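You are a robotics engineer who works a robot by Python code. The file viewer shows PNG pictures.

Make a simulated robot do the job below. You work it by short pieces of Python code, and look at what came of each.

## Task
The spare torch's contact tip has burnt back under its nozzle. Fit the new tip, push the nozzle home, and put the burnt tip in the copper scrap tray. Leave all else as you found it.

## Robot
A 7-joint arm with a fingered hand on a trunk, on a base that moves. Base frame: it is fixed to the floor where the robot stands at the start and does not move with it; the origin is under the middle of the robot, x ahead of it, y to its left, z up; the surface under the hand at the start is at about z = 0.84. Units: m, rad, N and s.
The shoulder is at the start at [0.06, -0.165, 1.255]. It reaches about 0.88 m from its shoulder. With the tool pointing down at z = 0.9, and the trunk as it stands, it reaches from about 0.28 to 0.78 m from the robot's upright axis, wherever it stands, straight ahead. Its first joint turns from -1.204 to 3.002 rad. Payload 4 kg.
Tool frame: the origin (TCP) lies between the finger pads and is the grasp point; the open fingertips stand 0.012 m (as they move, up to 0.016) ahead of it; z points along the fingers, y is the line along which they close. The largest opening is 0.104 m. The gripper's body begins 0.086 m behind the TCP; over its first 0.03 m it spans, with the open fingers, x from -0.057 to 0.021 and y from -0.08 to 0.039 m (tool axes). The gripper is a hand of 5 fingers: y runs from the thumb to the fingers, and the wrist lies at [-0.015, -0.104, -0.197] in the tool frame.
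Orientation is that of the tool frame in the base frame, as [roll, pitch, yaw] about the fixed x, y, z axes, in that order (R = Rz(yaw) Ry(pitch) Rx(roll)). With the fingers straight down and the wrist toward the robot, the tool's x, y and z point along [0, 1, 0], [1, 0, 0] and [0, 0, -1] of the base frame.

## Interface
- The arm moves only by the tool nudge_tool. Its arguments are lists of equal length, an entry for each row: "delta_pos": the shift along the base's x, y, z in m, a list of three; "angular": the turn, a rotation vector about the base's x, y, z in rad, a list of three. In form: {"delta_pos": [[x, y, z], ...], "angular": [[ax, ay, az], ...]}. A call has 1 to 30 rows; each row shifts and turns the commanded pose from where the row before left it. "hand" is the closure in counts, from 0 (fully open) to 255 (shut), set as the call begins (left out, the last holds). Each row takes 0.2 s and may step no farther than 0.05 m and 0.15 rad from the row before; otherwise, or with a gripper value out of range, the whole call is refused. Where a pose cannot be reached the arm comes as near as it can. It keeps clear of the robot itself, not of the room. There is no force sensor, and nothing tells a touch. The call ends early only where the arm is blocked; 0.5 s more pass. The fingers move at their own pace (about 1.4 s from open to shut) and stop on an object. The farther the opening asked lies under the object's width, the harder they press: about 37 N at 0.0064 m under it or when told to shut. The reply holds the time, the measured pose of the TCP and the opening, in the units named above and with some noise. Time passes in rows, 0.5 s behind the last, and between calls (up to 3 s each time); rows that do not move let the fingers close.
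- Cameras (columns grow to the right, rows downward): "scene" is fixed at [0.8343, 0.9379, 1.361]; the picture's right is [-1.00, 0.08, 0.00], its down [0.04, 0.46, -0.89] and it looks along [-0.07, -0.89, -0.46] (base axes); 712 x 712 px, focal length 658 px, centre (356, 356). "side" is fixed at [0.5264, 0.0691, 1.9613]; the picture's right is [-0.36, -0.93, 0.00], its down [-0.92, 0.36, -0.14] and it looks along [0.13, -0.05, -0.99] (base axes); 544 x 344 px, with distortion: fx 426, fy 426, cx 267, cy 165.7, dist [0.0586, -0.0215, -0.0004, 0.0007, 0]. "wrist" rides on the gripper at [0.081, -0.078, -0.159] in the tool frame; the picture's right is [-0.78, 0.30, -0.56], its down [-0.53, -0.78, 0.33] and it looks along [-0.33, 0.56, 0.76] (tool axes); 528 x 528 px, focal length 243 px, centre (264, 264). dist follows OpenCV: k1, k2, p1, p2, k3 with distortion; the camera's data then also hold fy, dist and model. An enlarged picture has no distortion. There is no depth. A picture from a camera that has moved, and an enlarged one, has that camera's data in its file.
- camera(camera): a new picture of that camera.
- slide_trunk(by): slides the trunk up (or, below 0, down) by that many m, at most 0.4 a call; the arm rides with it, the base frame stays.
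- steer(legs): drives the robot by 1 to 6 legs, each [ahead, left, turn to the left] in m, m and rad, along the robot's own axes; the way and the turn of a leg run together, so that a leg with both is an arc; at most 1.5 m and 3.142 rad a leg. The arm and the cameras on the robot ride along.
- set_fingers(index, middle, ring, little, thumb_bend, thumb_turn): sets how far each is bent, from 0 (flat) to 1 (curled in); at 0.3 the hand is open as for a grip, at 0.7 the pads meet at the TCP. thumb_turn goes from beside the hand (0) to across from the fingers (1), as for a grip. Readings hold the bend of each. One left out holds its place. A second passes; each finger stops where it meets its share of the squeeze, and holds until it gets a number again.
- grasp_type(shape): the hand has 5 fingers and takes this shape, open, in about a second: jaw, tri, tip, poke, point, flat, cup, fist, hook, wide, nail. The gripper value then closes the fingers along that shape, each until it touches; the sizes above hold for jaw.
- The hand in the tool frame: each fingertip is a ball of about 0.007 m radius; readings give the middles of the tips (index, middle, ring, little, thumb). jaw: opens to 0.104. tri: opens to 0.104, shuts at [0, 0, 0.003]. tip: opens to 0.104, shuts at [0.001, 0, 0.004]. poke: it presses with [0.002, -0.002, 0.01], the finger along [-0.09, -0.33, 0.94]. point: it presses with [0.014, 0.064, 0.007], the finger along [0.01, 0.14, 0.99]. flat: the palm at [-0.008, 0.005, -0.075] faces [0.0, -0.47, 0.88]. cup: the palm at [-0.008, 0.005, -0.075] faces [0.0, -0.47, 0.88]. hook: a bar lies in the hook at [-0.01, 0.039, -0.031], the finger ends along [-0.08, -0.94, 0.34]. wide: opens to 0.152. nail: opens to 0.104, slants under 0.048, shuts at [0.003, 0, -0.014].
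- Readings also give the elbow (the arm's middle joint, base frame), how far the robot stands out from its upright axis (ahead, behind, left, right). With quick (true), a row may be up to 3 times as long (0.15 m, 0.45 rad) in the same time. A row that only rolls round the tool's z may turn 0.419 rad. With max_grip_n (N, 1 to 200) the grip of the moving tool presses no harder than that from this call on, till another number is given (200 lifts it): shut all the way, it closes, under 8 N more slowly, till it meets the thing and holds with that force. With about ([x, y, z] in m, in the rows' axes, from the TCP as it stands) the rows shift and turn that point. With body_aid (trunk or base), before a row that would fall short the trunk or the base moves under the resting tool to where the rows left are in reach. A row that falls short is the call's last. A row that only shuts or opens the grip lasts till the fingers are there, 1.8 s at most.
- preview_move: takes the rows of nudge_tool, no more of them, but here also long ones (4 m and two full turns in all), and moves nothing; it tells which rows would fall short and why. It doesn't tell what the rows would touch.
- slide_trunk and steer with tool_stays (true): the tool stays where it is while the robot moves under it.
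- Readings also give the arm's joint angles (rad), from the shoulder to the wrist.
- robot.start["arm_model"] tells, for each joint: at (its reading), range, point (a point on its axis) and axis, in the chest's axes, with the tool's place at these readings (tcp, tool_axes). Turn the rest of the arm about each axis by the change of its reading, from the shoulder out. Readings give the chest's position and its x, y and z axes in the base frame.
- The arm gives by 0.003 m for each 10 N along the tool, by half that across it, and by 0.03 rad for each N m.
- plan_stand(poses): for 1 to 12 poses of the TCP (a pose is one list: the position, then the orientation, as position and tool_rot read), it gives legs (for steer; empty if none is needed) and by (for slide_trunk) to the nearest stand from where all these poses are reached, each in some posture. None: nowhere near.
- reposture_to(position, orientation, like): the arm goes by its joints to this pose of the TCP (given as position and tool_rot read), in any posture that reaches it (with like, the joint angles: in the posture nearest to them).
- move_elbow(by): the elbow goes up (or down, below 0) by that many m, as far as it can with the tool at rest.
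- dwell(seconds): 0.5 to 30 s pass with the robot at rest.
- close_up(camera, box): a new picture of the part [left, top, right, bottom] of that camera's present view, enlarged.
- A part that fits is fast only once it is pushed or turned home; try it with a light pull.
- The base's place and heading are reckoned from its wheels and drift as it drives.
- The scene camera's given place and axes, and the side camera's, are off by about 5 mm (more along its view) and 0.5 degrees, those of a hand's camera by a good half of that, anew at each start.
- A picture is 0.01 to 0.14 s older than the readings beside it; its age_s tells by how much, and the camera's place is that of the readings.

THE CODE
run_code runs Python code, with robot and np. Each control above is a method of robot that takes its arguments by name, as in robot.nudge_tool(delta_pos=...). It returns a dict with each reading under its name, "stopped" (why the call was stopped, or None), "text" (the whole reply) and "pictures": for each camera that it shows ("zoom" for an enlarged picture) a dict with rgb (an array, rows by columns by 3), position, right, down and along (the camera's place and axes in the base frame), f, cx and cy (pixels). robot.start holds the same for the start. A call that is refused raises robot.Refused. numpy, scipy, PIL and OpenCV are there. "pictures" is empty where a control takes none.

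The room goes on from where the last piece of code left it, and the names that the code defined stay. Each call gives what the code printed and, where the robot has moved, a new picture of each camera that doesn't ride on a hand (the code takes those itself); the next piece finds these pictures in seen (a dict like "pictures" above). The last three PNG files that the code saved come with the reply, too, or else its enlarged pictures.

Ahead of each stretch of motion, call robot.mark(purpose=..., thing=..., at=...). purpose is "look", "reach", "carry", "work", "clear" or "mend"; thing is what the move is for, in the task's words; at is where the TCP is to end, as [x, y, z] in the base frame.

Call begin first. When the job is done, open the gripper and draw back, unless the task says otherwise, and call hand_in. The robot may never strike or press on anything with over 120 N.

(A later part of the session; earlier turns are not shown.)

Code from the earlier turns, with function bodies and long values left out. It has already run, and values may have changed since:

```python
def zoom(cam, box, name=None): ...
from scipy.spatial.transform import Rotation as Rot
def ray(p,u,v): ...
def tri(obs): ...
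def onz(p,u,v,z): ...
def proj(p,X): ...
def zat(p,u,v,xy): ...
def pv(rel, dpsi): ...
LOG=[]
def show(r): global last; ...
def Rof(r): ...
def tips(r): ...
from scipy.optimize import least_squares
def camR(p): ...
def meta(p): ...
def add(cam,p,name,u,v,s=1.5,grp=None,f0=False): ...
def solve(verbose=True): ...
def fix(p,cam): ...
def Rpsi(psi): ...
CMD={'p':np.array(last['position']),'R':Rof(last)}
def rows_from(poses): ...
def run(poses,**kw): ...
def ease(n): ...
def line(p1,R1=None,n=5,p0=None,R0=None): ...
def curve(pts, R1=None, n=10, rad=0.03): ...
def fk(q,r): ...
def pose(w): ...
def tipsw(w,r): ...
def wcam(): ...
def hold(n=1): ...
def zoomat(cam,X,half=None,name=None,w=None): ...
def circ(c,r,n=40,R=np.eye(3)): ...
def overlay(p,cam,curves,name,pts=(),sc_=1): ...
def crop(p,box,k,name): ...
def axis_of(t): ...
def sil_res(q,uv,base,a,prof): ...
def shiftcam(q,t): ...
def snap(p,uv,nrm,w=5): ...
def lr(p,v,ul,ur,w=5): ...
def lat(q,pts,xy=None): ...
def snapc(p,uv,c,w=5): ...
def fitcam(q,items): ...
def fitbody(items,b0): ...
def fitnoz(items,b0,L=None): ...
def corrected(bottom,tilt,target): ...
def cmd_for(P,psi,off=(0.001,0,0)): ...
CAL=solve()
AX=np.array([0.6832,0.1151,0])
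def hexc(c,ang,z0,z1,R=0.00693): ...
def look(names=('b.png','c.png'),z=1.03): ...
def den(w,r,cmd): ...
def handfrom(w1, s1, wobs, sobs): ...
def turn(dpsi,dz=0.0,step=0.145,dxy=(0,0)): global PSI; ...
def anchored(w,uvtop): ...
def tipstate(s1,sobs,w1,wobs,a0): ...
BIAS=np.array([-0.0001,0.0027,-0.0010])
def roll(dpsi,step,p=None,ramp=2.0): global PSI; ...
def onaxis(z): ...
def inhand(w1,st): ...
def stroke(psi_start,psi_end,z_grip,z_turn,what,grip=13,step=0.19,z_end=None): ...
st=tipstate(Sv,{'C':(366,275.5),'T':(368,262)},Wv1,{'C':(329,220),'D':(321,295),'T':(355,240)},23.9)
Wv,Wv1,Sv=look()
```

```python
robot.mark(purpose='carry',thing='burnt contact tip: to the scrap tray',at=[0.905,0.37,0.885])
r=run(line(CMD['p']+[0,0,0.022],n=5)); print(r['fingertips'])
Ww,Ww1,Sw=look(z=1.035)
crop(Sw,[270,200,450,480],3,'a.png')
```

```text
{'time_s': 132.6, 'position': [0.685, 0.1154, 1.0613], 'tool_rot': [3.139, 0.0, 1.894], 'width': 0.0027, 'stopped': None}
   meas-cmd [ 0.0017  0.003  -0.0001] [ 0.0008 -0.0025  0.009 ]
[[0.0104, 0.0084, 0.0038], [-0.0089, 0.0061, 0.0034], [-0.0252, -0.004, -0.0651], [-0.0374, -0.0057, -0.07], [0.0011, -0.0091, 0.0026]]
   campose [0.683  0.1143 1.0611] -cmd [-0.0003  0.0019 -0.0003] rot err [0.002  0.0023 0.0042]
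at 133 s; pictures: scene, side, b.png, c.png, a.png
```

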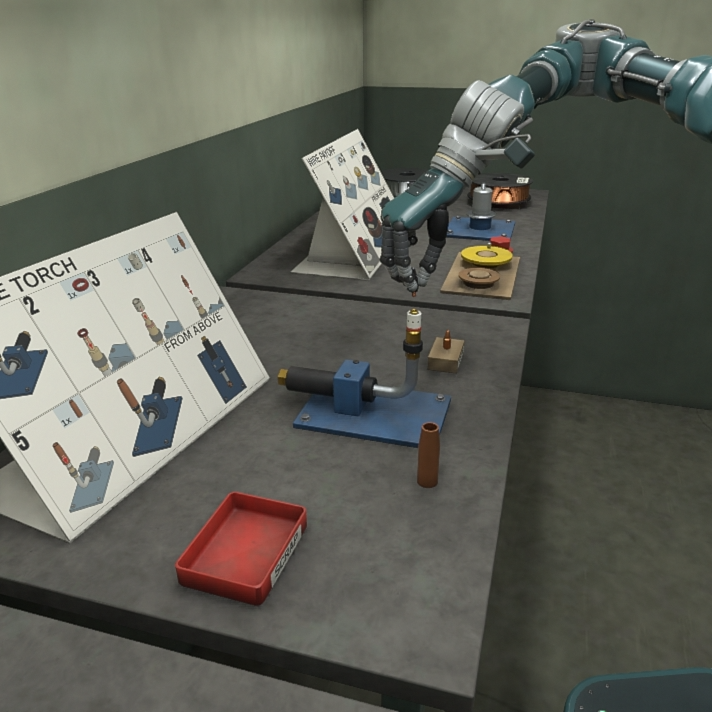

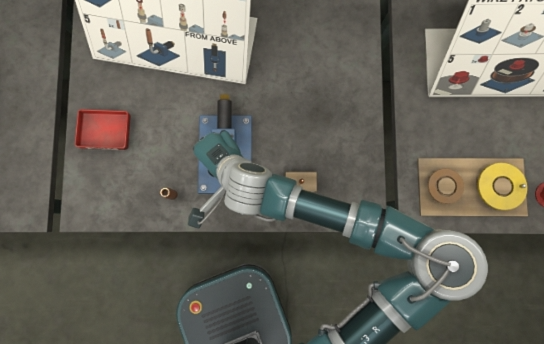

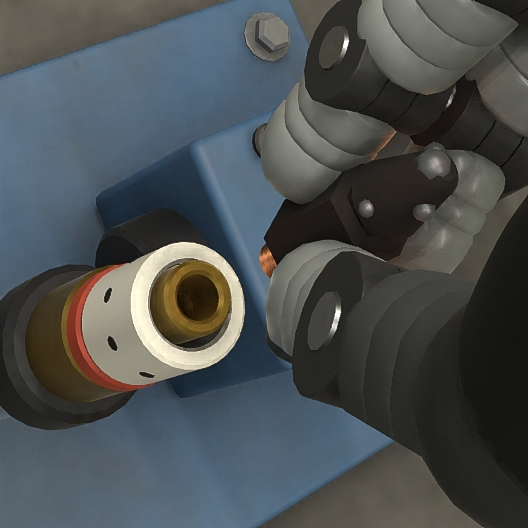

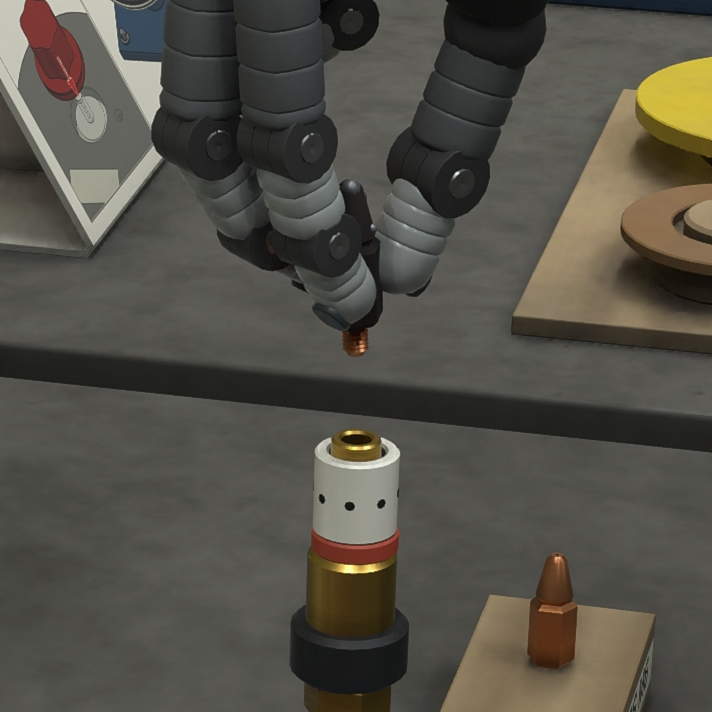

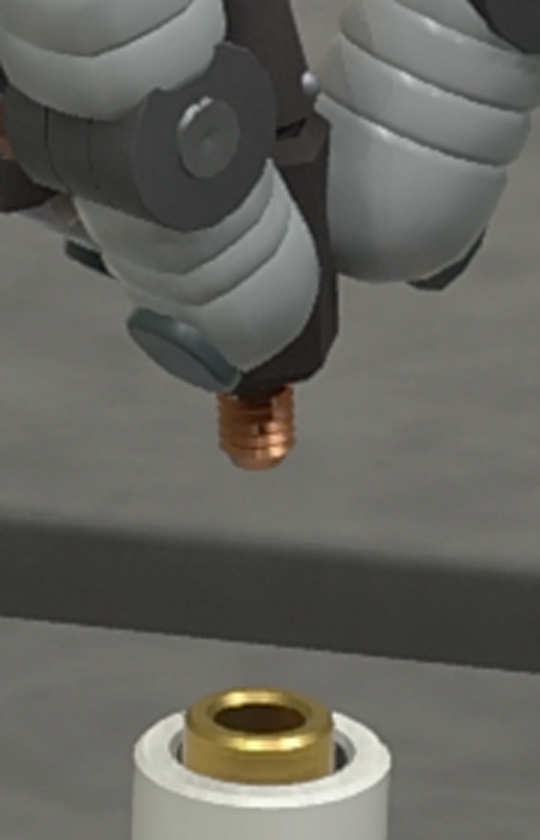

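```python
TRAY=np.array([0.907,0.369,0.8715])-BIAS
ps=curve([[0.74,0.18,1.075],[TRAY[0],TRAY[1],0.99],TRAY],n=17,rad=[0.04,0.07])
dp,da=rows_from(ps); print(np.linalg.norm(dp,axis=1).max())
pvw=robot.preview_move(delta_pos=dp,angular=da); print(pvw['text'][:200])
if 'every row' in pvw['text']:
    r=run(ps); print(r['fingertips'],r['elbow'])
    w=wcam(); zoomat('wrist',CMD['p'],70,'b.png',w); zoomat('scene',CMD['p'],70,'c.png')
    Tx=zoomat('side',[AX[0],AX[1],1.017],30,'a.png')
```

```text
0.03428846687441629
every row is in reach
fingertips at the last pose, as now bent (base frame): [[0.911, 0.382, 0.867], [0.915, 0.363, 0.868], [0.911, 0.345, 0.936], [0.913, 0.333, 0.941], [0.897, 0.367, 0.868]]
{'time_s': 136.6, 'position': [0.9064, 0.371, 0.8702], 'tool_rot': [3.139, -0.002, 1.894], 'width': 0.0022, 'stopped': None}
   meas-cmd [-0.0007  0.0047 -0.0023] [ 0.0027 -0.0018  0.009 ]
[[0.0098, 0.007, 0.0046], [-0.0086, 0.0055, 0.0039], [-0.0252, -0.004, -0.0651], [-0.0374, -0.0057, -0.07], [0.0004, -0.0093, 0.0031]] [0.595, 0.1281, 1.209]
   campose [0.9058 0.3698 0.87  ] -cmd [-0.0013  0.0035 -0.0025] rot err [0.0021 0.0016 0.0081]
at 137 s; pictures: scene, side, b.png, c.png, a.png
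```

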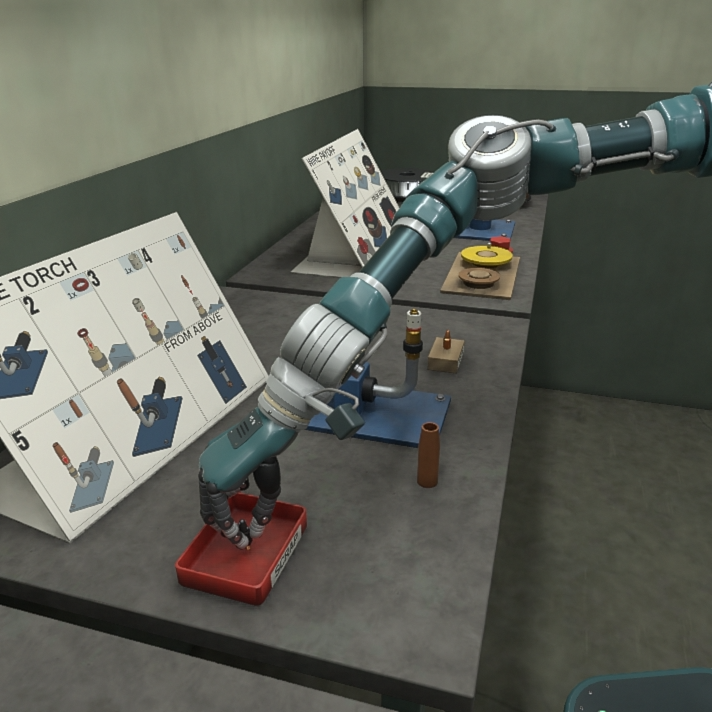

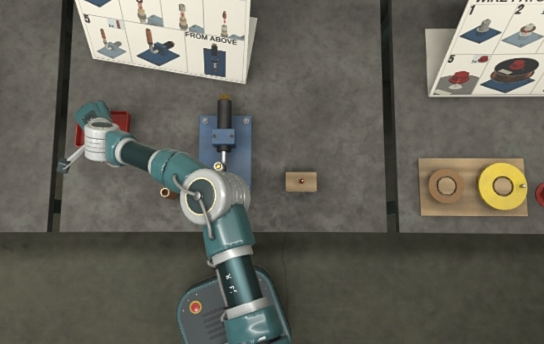

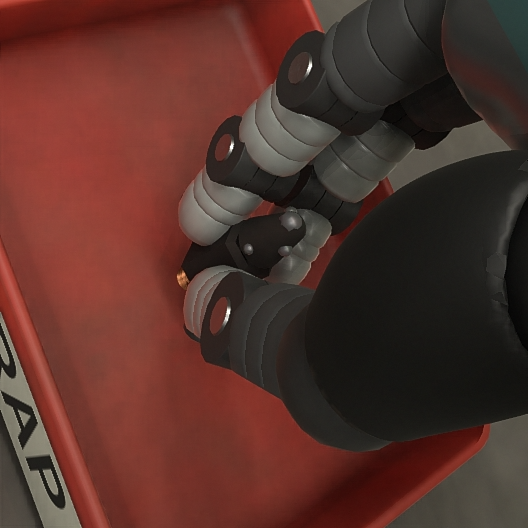

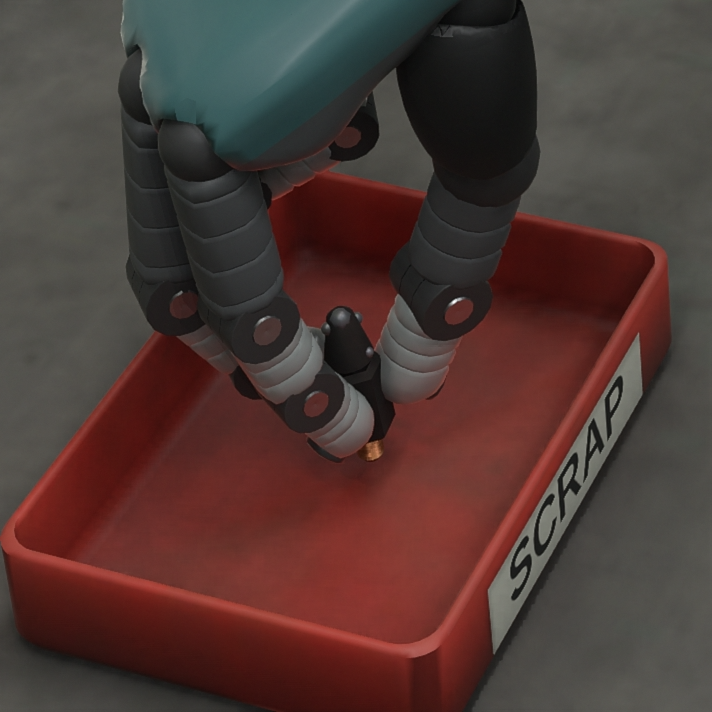

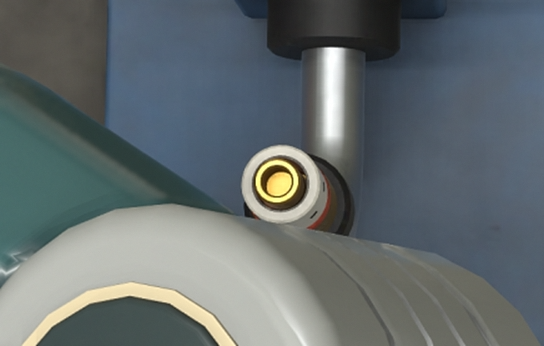

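```python
Wx=w; Wx1=zoomat('wrist',CMD['p'],44,'b.png',w); Sx=zoomat('scene',CMD['p'],60); crop(Sx,[270,280,450,500],3,'c.png')
def axis_in_hand(w1,r,s1,top_w,top_s,end_w,end_s):
    wd=den(w1,r,np.array(r['position'])-BIAS); q=fix(wd,'wrist'); sf=fix(s1,'scene'); p,R=pose(wd)
    A,ea=tri([(q,*top_w),(sf,*top_s)]); B,eb=tri([(q,*end_w),(sf,*end_s)])
    a=R.T@(A-p); b=R.T@(B-p); d=(a-b)/np.linalg.norm(a-b)
    print('top',a,'end',b,'len',np.linalg.norm(a-b),'dir',d,ea,eb)
axis_in_hand(Ww1,LOG[-2],Sw,(433,163),(350,187),(270,262),(356,350))
```

```text
top [ 0.0034  0.0043 -0.0173] end [0.0017 0.0003 0.0229] len 0.0404206108614147 dir [ 0.0431  0.1001 -0.994 ] [0.0002, 0.0002] [0.0001, 0.0001]
at 137 s; pictures: b.png, c.png
```

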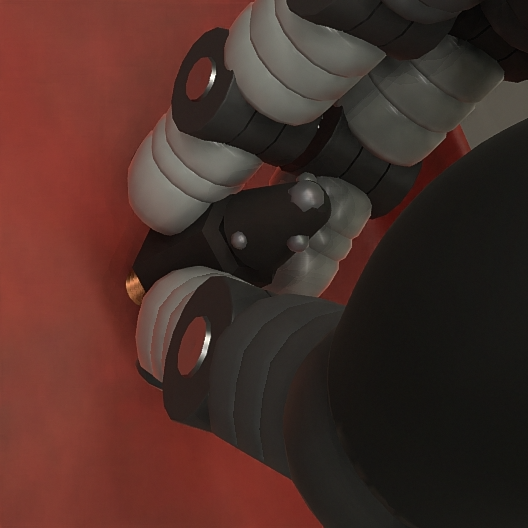

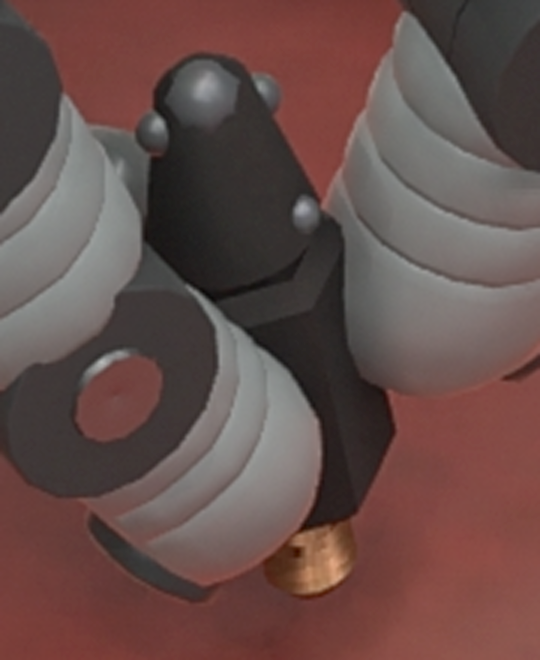

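```python
axis_in_hand(Wx1,last,Sx,(307,194),(270+207/3,280+92/3),(143,288),(270+313/3,280+578/3))
robot.mark(purpose='clear',thing='burnt contact tip',at=[0.89,0.35,1.0])
c=CMD['p'].copy()
r=run(hold(3)+line(c+[0,0,0.05],n=3),hand=165); print(r['fingertips'])
w=wcam(); zoomat('wrist',c,70,'b.png',w); zoomat('scene',c,70,'c.png')
```

```text
top [ 0.0028  0.0032 -0.02  ] end [ 0.0013 -0.0001  0.0209] len 0.04106327750163635 dir [ 0.0364  0.0812 -0.996 ] [0.0009, 0.0009] [0.0006, 0.0006]
{'time_s': 140.2, 'position': [0.908, 0.3676, 0.9221], 'tool_rot': [3.14, -0.002, 1.892], 'width': 0.038, 'stopped': None}
   meas-cmd [ 0.0009  0.0013 -0.0004] [ 0.0024 -0.0009  0.007 ]
[[0.0096, 0.0245, 0.0042], [-0.0091, 0.0256, 0.0042], [-0.0254, -0.0068, -0.0552], [-0.0356, -0.009, -0.0618], [-0.0005, -0.0278, 0.003]]
   campose [0.9075 0.3674 0.9208] -cmd [ 0.0004  0.0011 -0.0017] rot err [0.     0.0033 0.0069]
at 140 s; pictures: scene, side, b.png, c.png
```

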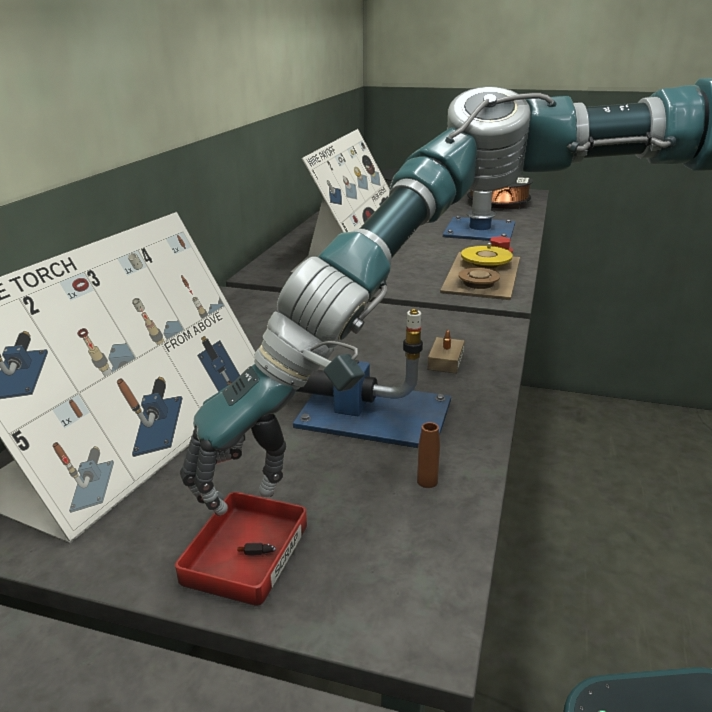

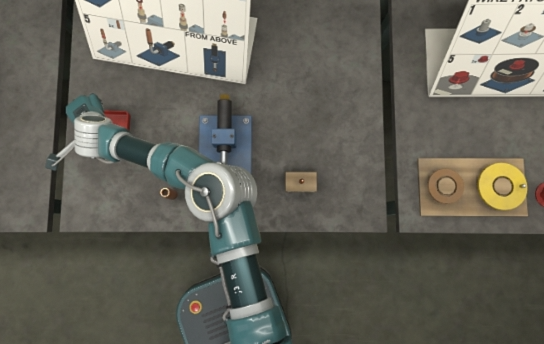

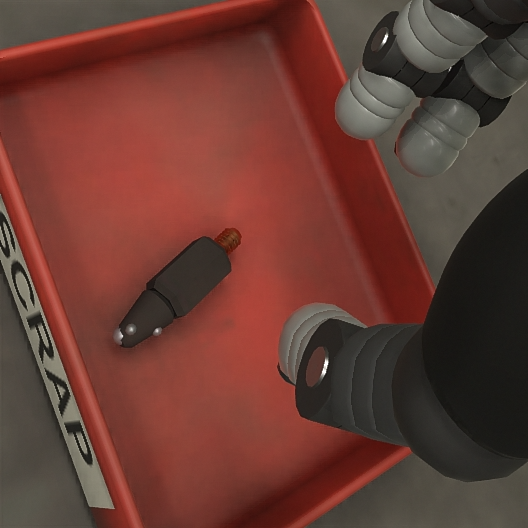

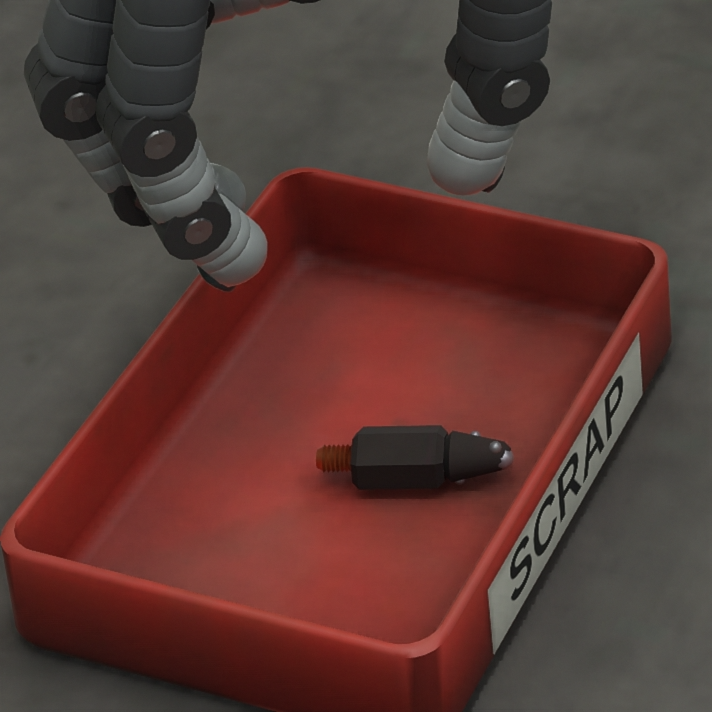

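```python
DUP=np.array([0.015,0.08,-1.0]); DUP/=np.linalg.norm(DUP)
def tiltR(d):
    v=np.cross(d,[0,0,-1.]); return Rot.from_rotvec(v/np.linalg.norm(v)*np.arcsin(np.linalg.norm(v))).as_matrix()
TL=tiltR(DUP); print(Rpsi(0.6)@TL@DUP)
NT=CAL['L']['tip'].copy(); print(NT)
PSI=np.radians(38.7); R1=Rpsi(PSI)@TL
GC=np.array([-0.0002,-0.0003,0.0038])   # hex point between the pads, tool frame
def cmd_grip(P,R): return np.array(P)-R@GC-BIAS
g=cmd_grip([NT[0],NT[1],0.8775],R1)
robot.mark(purpose='reach',thing='new contact tip',at=[float(v) for v in g+BIAS])
ps=curve([[0.87,0.32,1.085],[g[0],g[1],1.085],g+[0,0,0.04]],R1,n=24,rad=[0.09,0.085])
P=np.array([q for q,_ in ps]); k=np.argmin(np.linalg.norm(P[:,:2]-AX[:2],axis=1)); print(P[k-2:k+4])
dp,da=rows_from(ps); print(np.linalg.norm(dp,axis=1).max(),np.linalg.norm(da,axis=1).max())
pvw=robot.preview_move(delta_pos=dp+[[0,0,-0.04]],angular=da+[[0,0,0]]); print(pvw['text'][:200])
if 'every row' in pvw['text']:
    r=run(ps); print(r['fingertips'],r['elbow'])
    Wy=wcam(); Wy1=zoomat('wrist',NT-[0,0,0.015],44,'b.png',Wy); Sy=zoomat('scene',NT,60,'c.png')
    print(proj(fix(den(Wy1,last,CMD['p']),'wrist'),NT),proj(fix(Sy,'scene'),NT),proj(fix(Sy,'scene'),tipsw(den(Wy,last,CMD['p']),last)))
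```

```text
[-0.  0.  1.]
[ 0.5915 -0.0629  0.8996]
[[0.7607 0.1686 1.085 ]
 [0.737  0.1357 1.085 ]
 [0.7132 0.1028 1.085 ]
 [0.6897 0.0702 1.085 ]
 [0.6667 0.0384 1.085 ]
 [0.6444 0.0075 1.085 ]]
0.04057261547678548 0.06479391081267599
every row is in reach
fingertips at the last pose, as now bent (base frame): [[0.615, -0.076, 0.879], [0.601, -0.088, 0.879], [0.564, -0.07, 0.935], [0.554, -0.075, 0.942], [0.575, -0.042, 0.876]]
{'time_s': 145.5, 'position': [0.5914, -0.0643, 0.9232], 'tool_rot': [3.061, -0.016, 0.683], 'width': 0.038, 'stopped': None}
   meas-cmd [-0.0003  0.0012  0.0009] [ 0.0001 -0.0013  0.0069]
[[0.0096, 0.0245, 0.0042], [-0.0091, 0.0256, 0.0042], [-0.0254, -0.0068, -0.0552], [-0.0356, -0.009, -0.0618], [0.0, -0.0263, 0.002]] [0.2934, -0.183, 1.2478]
   campose [ 0.592  -0.0651  0.921 ] -cmd [ 0.0003  0.0004 -0.0013] rot err [ 0.0033 -0.0029  0.0098]
[324.5682 235.6583] [361.1977 359.923 ] [[274.6046 279.2133]
 [313.2053 260.4883]
 [466.5935  94.615 ]
 [498.548   66.761 ]
 [437.0597 327.7178]]
at 146 s; pictures: scene, side, b.png, c.png
```

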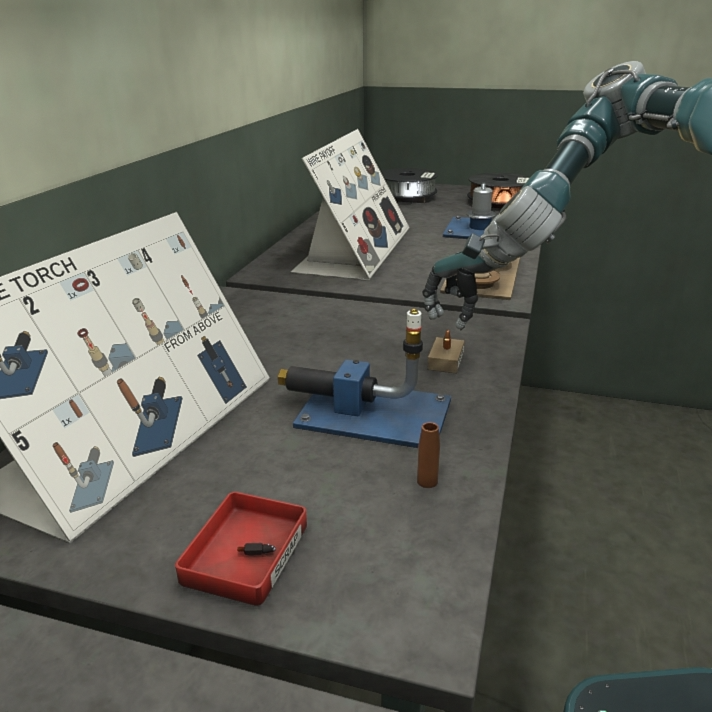

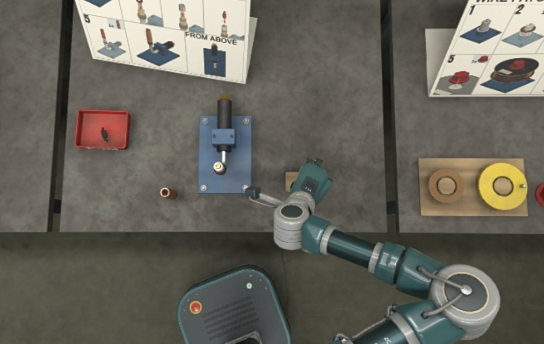

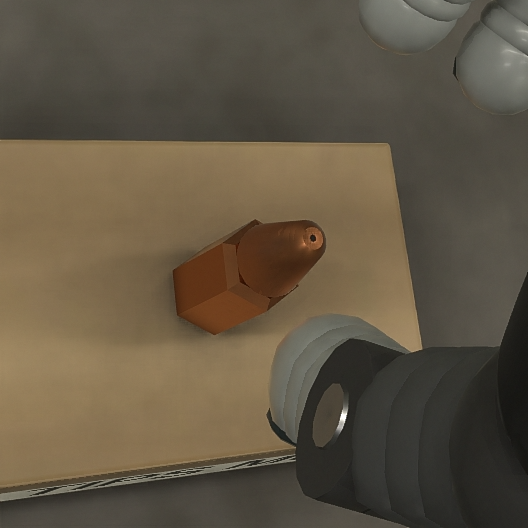

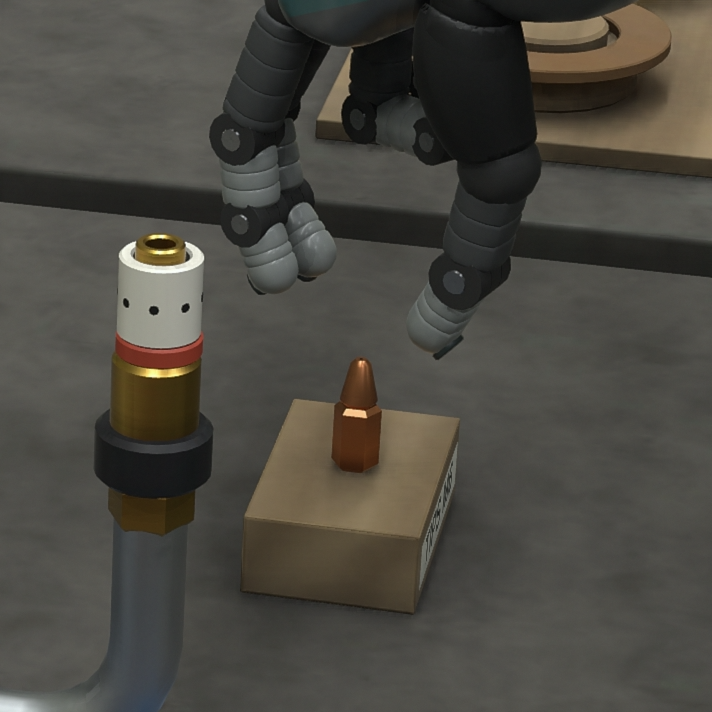

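```python
ft=np.array(last['fingertips'])
p,R,t,fun=handfrom(Wy1,Sy,[(NT,(312.5,238)),(CAL['L']['blk fr'],(388,143))],[(ft[0],(273,270)),(ft[1],(313,254)),(ft[4],(434,327))])
print(p,t,fun); b=p-CMD['p']; print('bias here',b)
b=0.7*b+0.3*np.array([0,0.0012,-0.0005]); b[2]=-0.0008
g=np.array([NT[0],NT[1],0.8775])-CMD['R']@GC-b; print(g-CMD['p'])
r=run(line(g,n=6),hand=200); print(r['fingertips'])
Wz=wcam(); Wz1=zoomat('wrist',NT-[0,0,0.02],44,'b.png',Wz); Sz=zoomat('scene',NT,60,'c.png')
```

```text
[ 0.5912 -0.0655  0.9222] [-0.0008 -0.0004  0.0012] [-0.4249  0.1362  0.621   0.4194  0.5586  1.2377  0.1953  0.5738  0.8751 -0.9264 -0.4216 -0.2086  0.6116]
bias here [-0.0006 -0.     -0.0001]
[ 0.0003  0.0024 -0.0402]
{'time_s': 147.1, 'position': [0.5907, -0.0617, 0.8804], 'tool_rot': [3.06, -0.015, 0.685], 'width': 0.02, 'stopped': None}
   meas-cmd [-0.0013  0.0015 -0.0017] [-0.0013 -0.0011  0.0089]
[[0.0079, 0.0179, 0.0036], [-0.0092, 0.0195, 0.004], [-0.0254, -0.0068, -0.0552], [-0.0373, -0.009, -0.0619], [0.0004, -0.0189, 0.0026]]
   campose [ 0.5913 -0.0612  0.8796] -cmd [-0.0007  0.002  -0.0025] rot err [ 0.0016 -0.0005  0.0094]
at 147 s; pictures: scene, side, b.png, c.png
```

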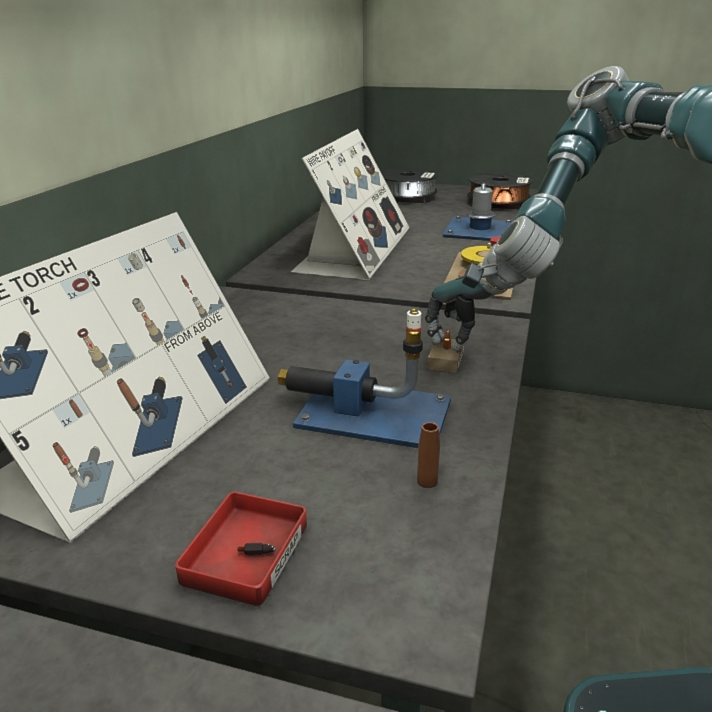

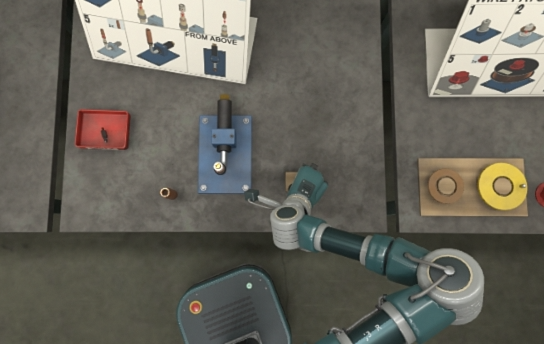

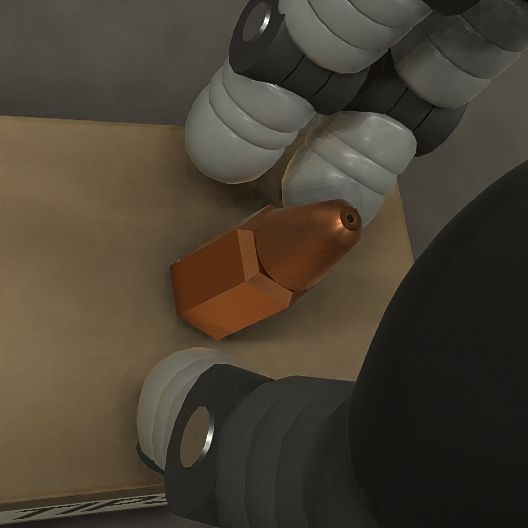

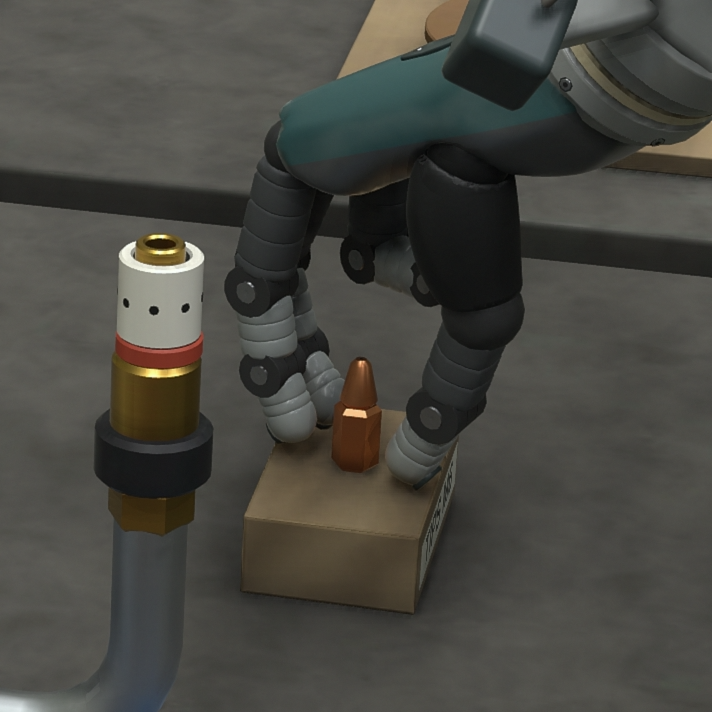

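```python
ft=np.array(last['fingertips'])
p,R,t,fun=handfrom(Wz1,Sz,[(NT,(350,218))],[(ft[0],(293,419)),(ft[4],(412,458))])
print(p,t,fun,p-CMD['p']); print('hex in tool',R.T@(np.array([NT[0],NT[1],0.8775])-p))
overlay(shiftcam(fix(Wz1,'wrist'),t),None,hexc([NT[0],NT[1],0],np.radians(-21.3),0.8668,0.884),'a.png',list((p+ft@R.T)[[0,1,4]])+[NT])
```

```text
[ 0.5907 -0.0619  0.8799] [-0.0006 -0.0007  0.0002] [ 0.1065 -0.0355  0.2399 -0.034  -0.3508 -0.2909 -0.3107 -0.3736  0.1201] [-0.0014  0.0012 -0.0022]
hex in tool [0.     0.0011 0.0025]
at 147 s; pictures: a.png
```

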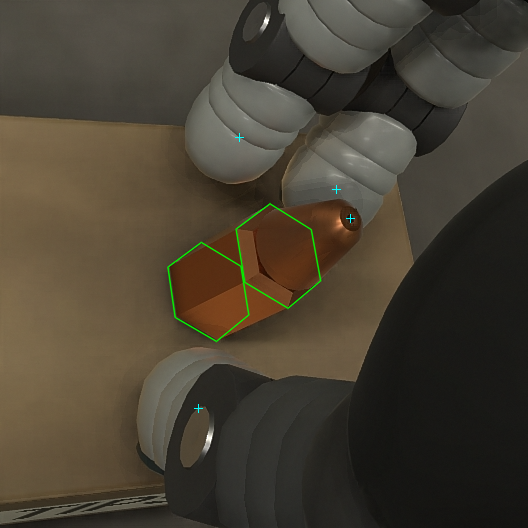

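```python
r=run(hold(1),hand=255,max_grip_n=12); print(r['fingertips'])
robot.mark(purpose='carry',thing='new contact tip: to the torch',at=[0.6832,0.1151,1.04])
r=run(line(CMD['p']+[0,0,0.02],n=4)); print(r['fingertips'])
WA=wcam(); WA1=zoomat('wrist',NT,44,'b.png',WA); SA=zoomat('scene',NT,60,'c.png'); crop(SA,[270,260,450,500],3,'a.png')
```

```text
{'time_s': 148.3, 'position': [0.5906, -0.062, 0.8802], 'tool_rot': [3.06, -0.015, 0.685], 'width': 0.0042, 'stopped': None}
   meas-cmd [-0.0014  0.0012 -0.0019] [-0.0013 -0.0011  0.0089]
[[0.0078, 0.0059, 0.0027], [-0.0088, 0.0106, 0.0041], [-0.0243, -0.007, -0.058], [-0.0353, -0.0085, -0.0633], [0.0011, -0.0084, 0.0028]]
{'time_s': 149.4, 'position': [0.5911, -0.0613, 0.9006], 'tool_rot': [3.06, -0.017, 0.685], 'width': 0.0027, 'stopped': None}
   meas-cmd [-0.0009  0.0019 -0.0015] [-0.0001 -0.0027  0.0089]
[[0.0077, 0.0061, 0.004], [-0.0094, 0.0099, 0.0036], [-0.0251, -0.0054, -0.0645], [-0.0371, -0.0062, -0.0702], [0.0012, -0.0088, 0.0034]]
   campose [ 0.5901 -0.0596  0.9004] -cmd [-0.0019  0.0036 -0.0017] rot err [0.003  0.0006 0.0084]
at 149 s; pictures: scene, side, b.png, c.png, a.png
```

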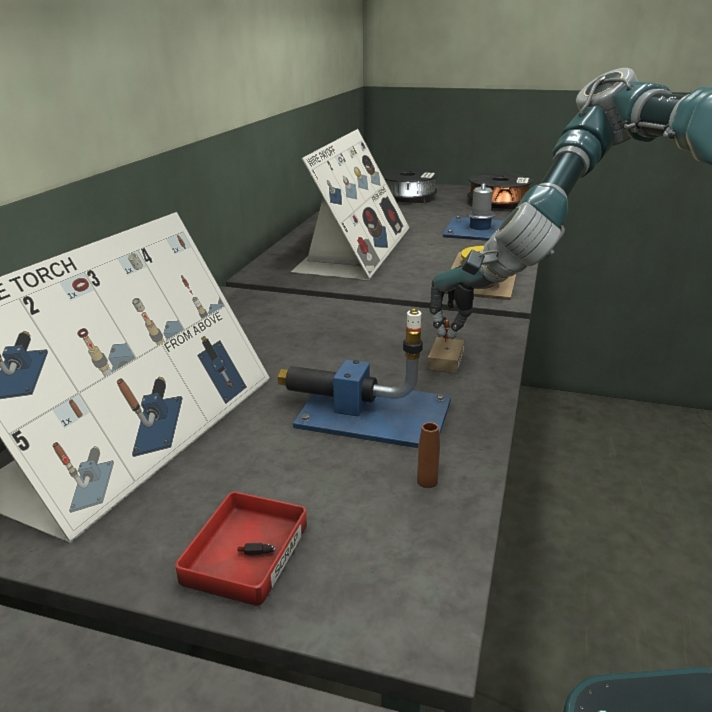

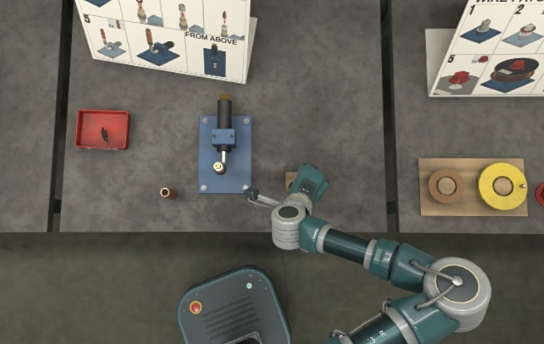

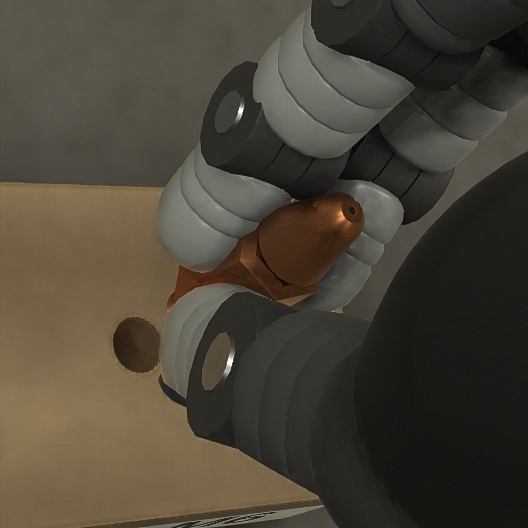

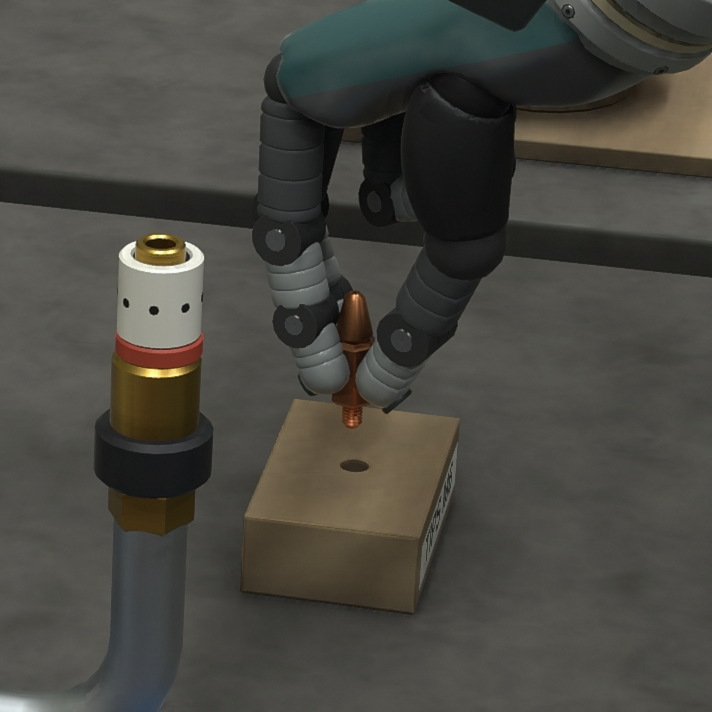

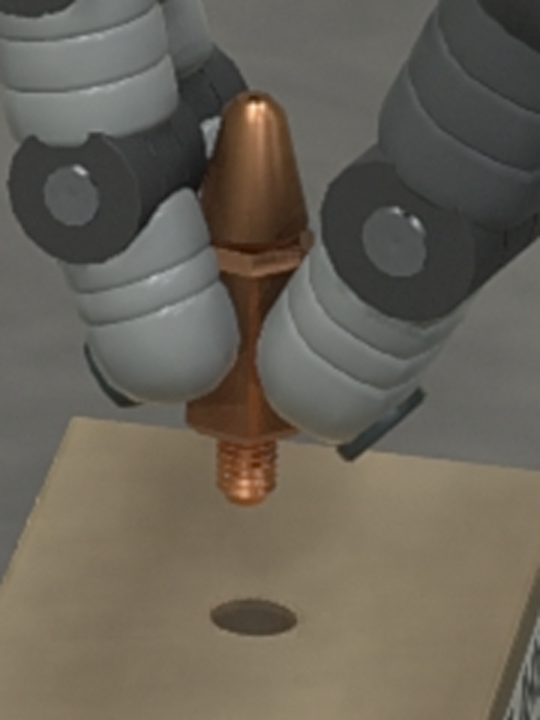

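```python
PSI=np.radians(103); R1=Rpsi(PSI)@TL
g=np.array([AX[0],AX[1],1.025])-R1@np.array([0.0,0.0005,0.022])-BIAS
c=CMD['p'].copy()
ps=curve([[c[0]+0.005,c[1]+0.01,1.075],[g[0],g[1],1.075],g],R1,n=20,rad=[0.075,0.025])
dp,da=rows_from(ps); print(np.linalg.norm(dp,axis=1).max(),np.linalg.norm(da,axis=1).max(), g)
pvw=robot.preview_move(delta_pos=dp,angular=da); print(pvw['text'][:200])
if 'every row' in pvw['text']:
    r=run(ps); print(r['fingertips'],r['elbow'])
    WB,WB1,SB=look(z=1.035); crop(SB,[270,230,450,470],3,'a.png')
```

```text
0.022506973940949214 0.07194568361846797 [0.6812 0.1116 1.0479]
every row is in reach
fingertips at the last pose, as now bent (base frame): [[0.686, 0.124, 1.043], [0.692, 0.108, 1.043], [0.677, 0.087, 1.111], [0.679, 0.075, 1.115], [0.673, 0.114, 1.043]]
{'time_s': 153.9, 'position': [0.6801, 0.112, 1.0456], 'tool_rot': [3.058, -0.01, 1.803], 'width': 0.0035, 'stopped': None}
   meas-cmd [-0.0011  0.0004 -0.0023] [-0.004  -0.0048  0.0047]
[[0.0073, 0.0049, 0.0041], [-0.0094, 0.0099, 0.0036], [-0.025, -0.0041, -0.0648], [-0.0371, -0.0062, -0.0702], [-0.0009, -0.0091, 0.0009]] [0.3561, -0.1678, 1.2695]
   campose [0.6812 0.1123 1.0449] -cmd [ 0.      0.0008 -0.003 ] rot err [-0.0028 -0.0031  0.0044]
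at 154 s; pictures: scene, side, b.png, c.png, a.png
```

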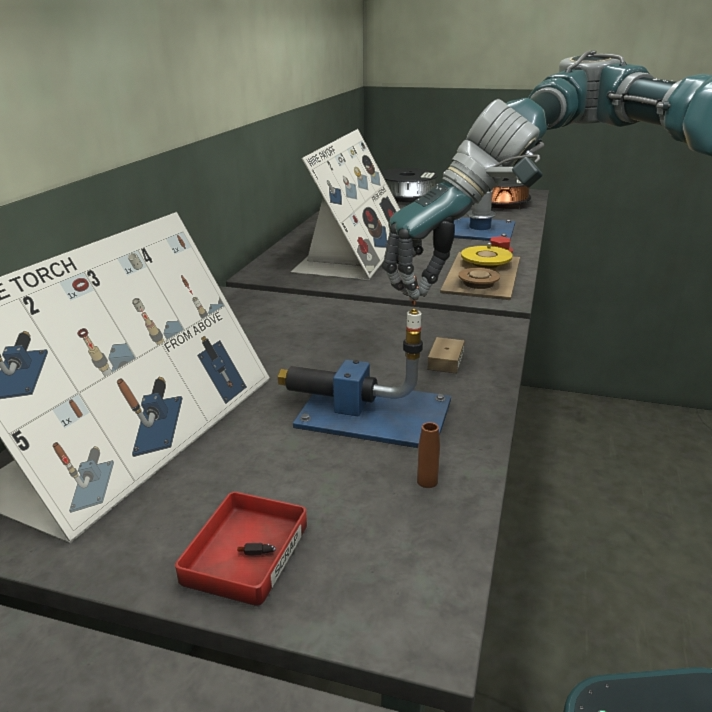

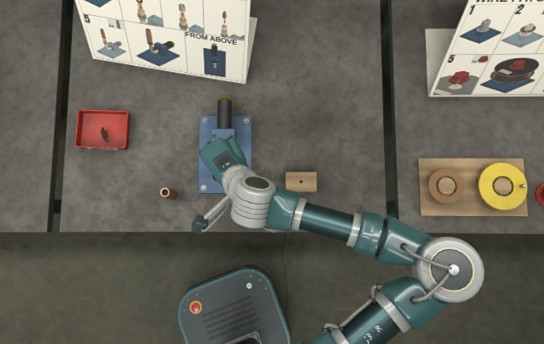

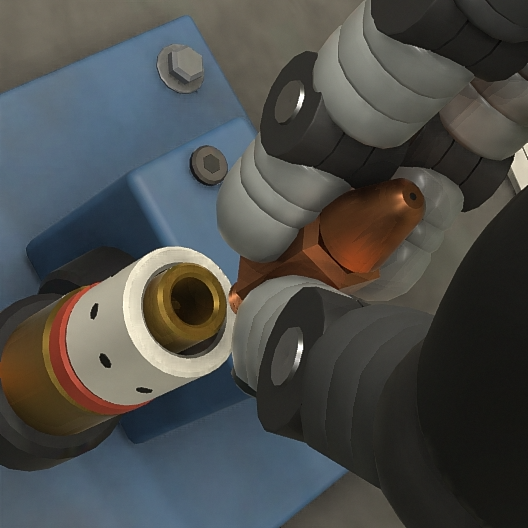

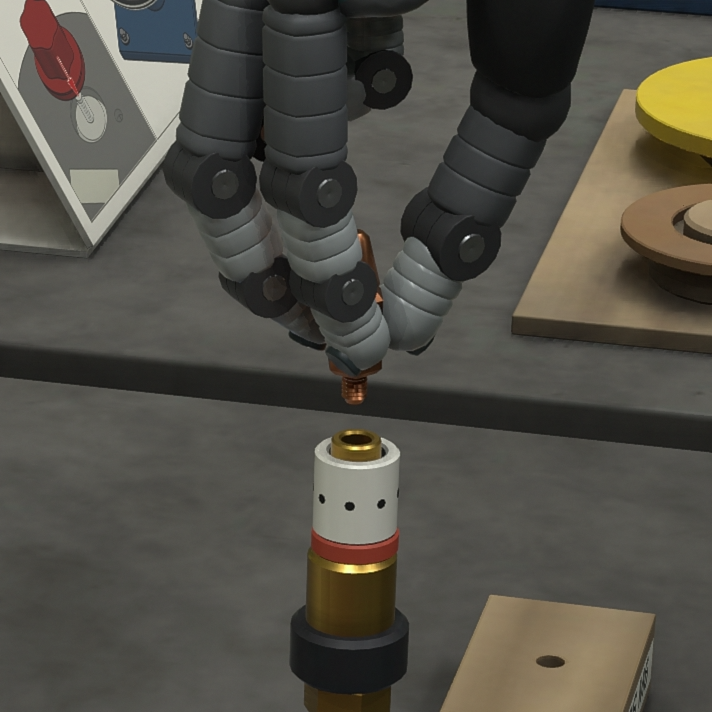

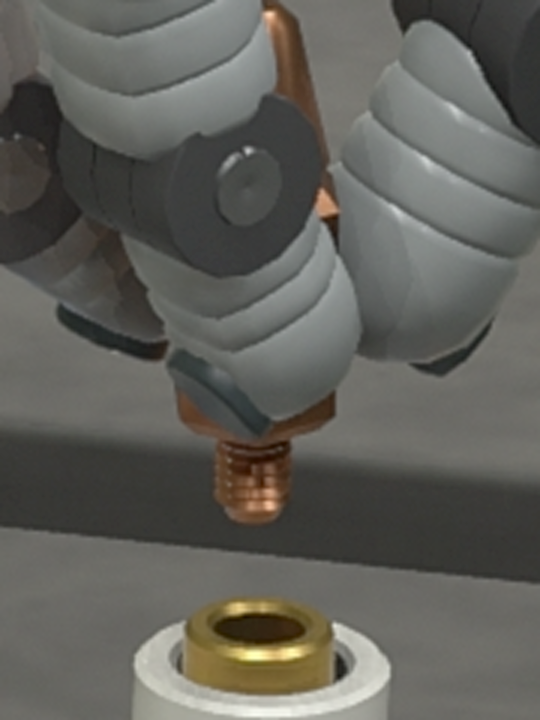

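```python
crop(WB1,[140,160,440,380],3,'a.png'); crop(SB,[310,215,410,335],6,'b.png'); crop(SB,[310,345,410,465],6,'c.png')
```

```text
at 154 s; pictures: a.png, b.png, c.png
```

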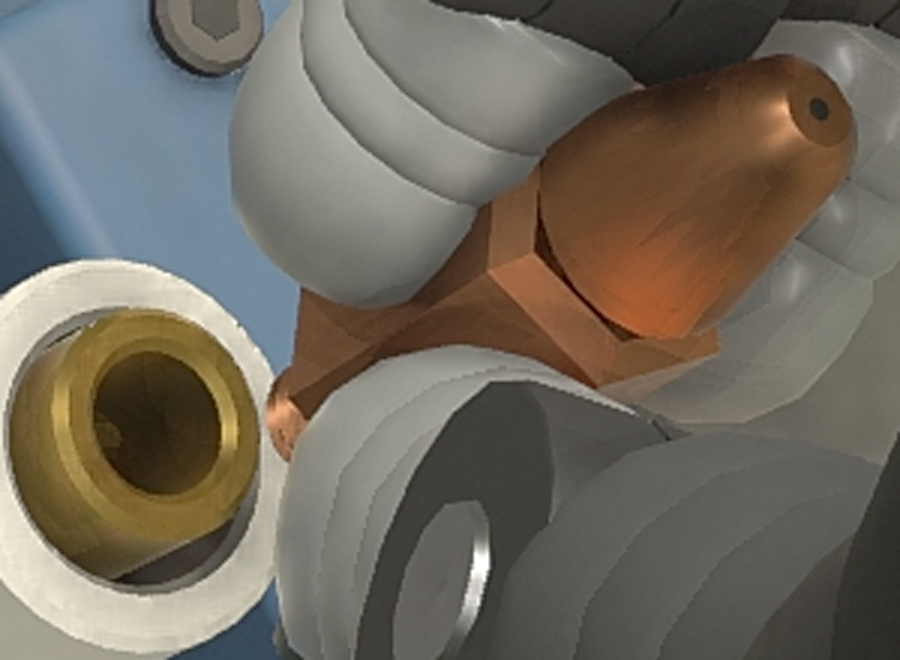

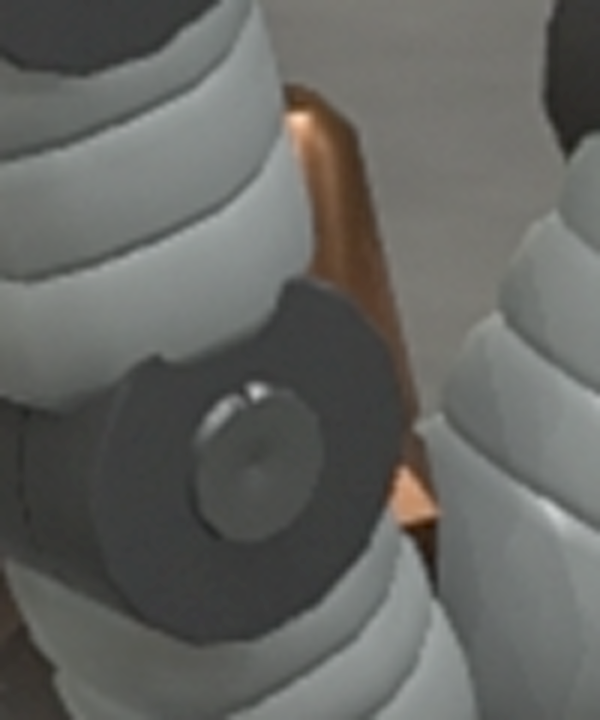

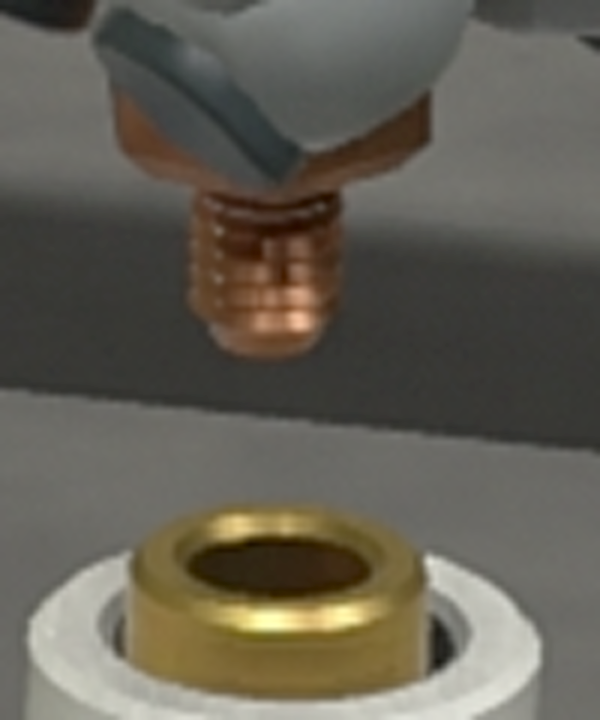

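```python
SBf=fix(SB,'scene'); H=zat(SBf,355.9,437.9,AX); print('holder top',H)
print(tri([(SBf,355.9,437.9),(fix(Tx,'side'),276.5,180.5)]))
def fittip(w1,s1,hold_w,top_w,corners,top_s,end_s,x0,stud_w=()):
    q=fix(w1,'wrist'); sf=fix(s1,'scene')
    def P(x):
        a=axis_of(x[3:5]); Ra=Rot.align_vectors([a],[[0,0,1]])[0].as_matrix(); top=x[:3]+a*x[9]
        return a,Ra,top
    def f(x):
        a,Ra,top=P(x); qq=shiftcam(q,x[6:9]); o=[(proj(qq,X)-np.array(uv))/1.5 for X,uv in hold_w]
        o.append((proj(qq,top)-np.array(top_w))/1.0)
        for k,dz,uv in corners:
            an=x[5]+k*np.pi/3; o.append((proj(qq,top+Ra@np.array([0.00693*np.cos(an),0.00693*np.sin(an),-dz]))-np.array(uv))/2.5)
        if top_s: o.append((proj(sf,top)-np.array(top_s))/1.2)
        if end_s: o.append((proj(sf,x[:3])-np.array(end_s))/1.0)
        o.append(np.array([sil_res(qq,u,x[:3],a,[(0,0.002),(0.0015,0.0029),(0.007,0.0029)])/0.0003 for u in stud_w]))
        return np.r_[np.concatenate(o),x[6:9]/0.0015,(x[9]-0.0418)/0.0005]
    s=least_squares(f,np.r_[x0,0,0,0,0.0418],x_scale=[.001]*3+[.02]*2+[.1]+[.001]*4); print(np.round(s.fun,1))
    sg=np.sqrt(np.diag(np.linalg.inv(s.jac.T@s.jac))); x=s.x
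    print('stud end - mouth (mm)',(x[:3]-H)*1e3,'tilt',x[3:5],'corner az',np.degrees(x[5]),'L',x[9],'sig',sg[:5]); return x
xB=fittip(WB1,SB,[(H,(192.3,300.7))],(412.3,196),[(0,0.0156,(302.3,250)),(1,0.0156,(339,288.3)),(0,0.0326,(238.7,283.7))],(359.1,230.8),(354.1,401.1),[AX[0],AX[1],1.024,0,0,np.radians(150)],[(229,294.7),(234.7,313)])
```

```text
holder top [0.6833 0.1151 1.016 ]
(array([0.6834, 0.1157, 1.0163]), [0.0, 0.0])
[ 1.5 -0.6  0.3  0.  -0.8 -0.8 -0.7 -0.  -1.7  2.4 -0.5 -0.9 -0.9 -0.3 -0.1  0.4  0.  -0.8 -0.   1. ]
stud end - mouth (mm) [ 0.2394 -3.8251  7.6372] tilt [0.0128 0.0446] corner az 142.22919347420296 L 0.042280062069386906 sig [0.0002 0.0004 0.0003 0.0067 0.0096]
at 154 s; pictures: none, as the robot has not moved
```

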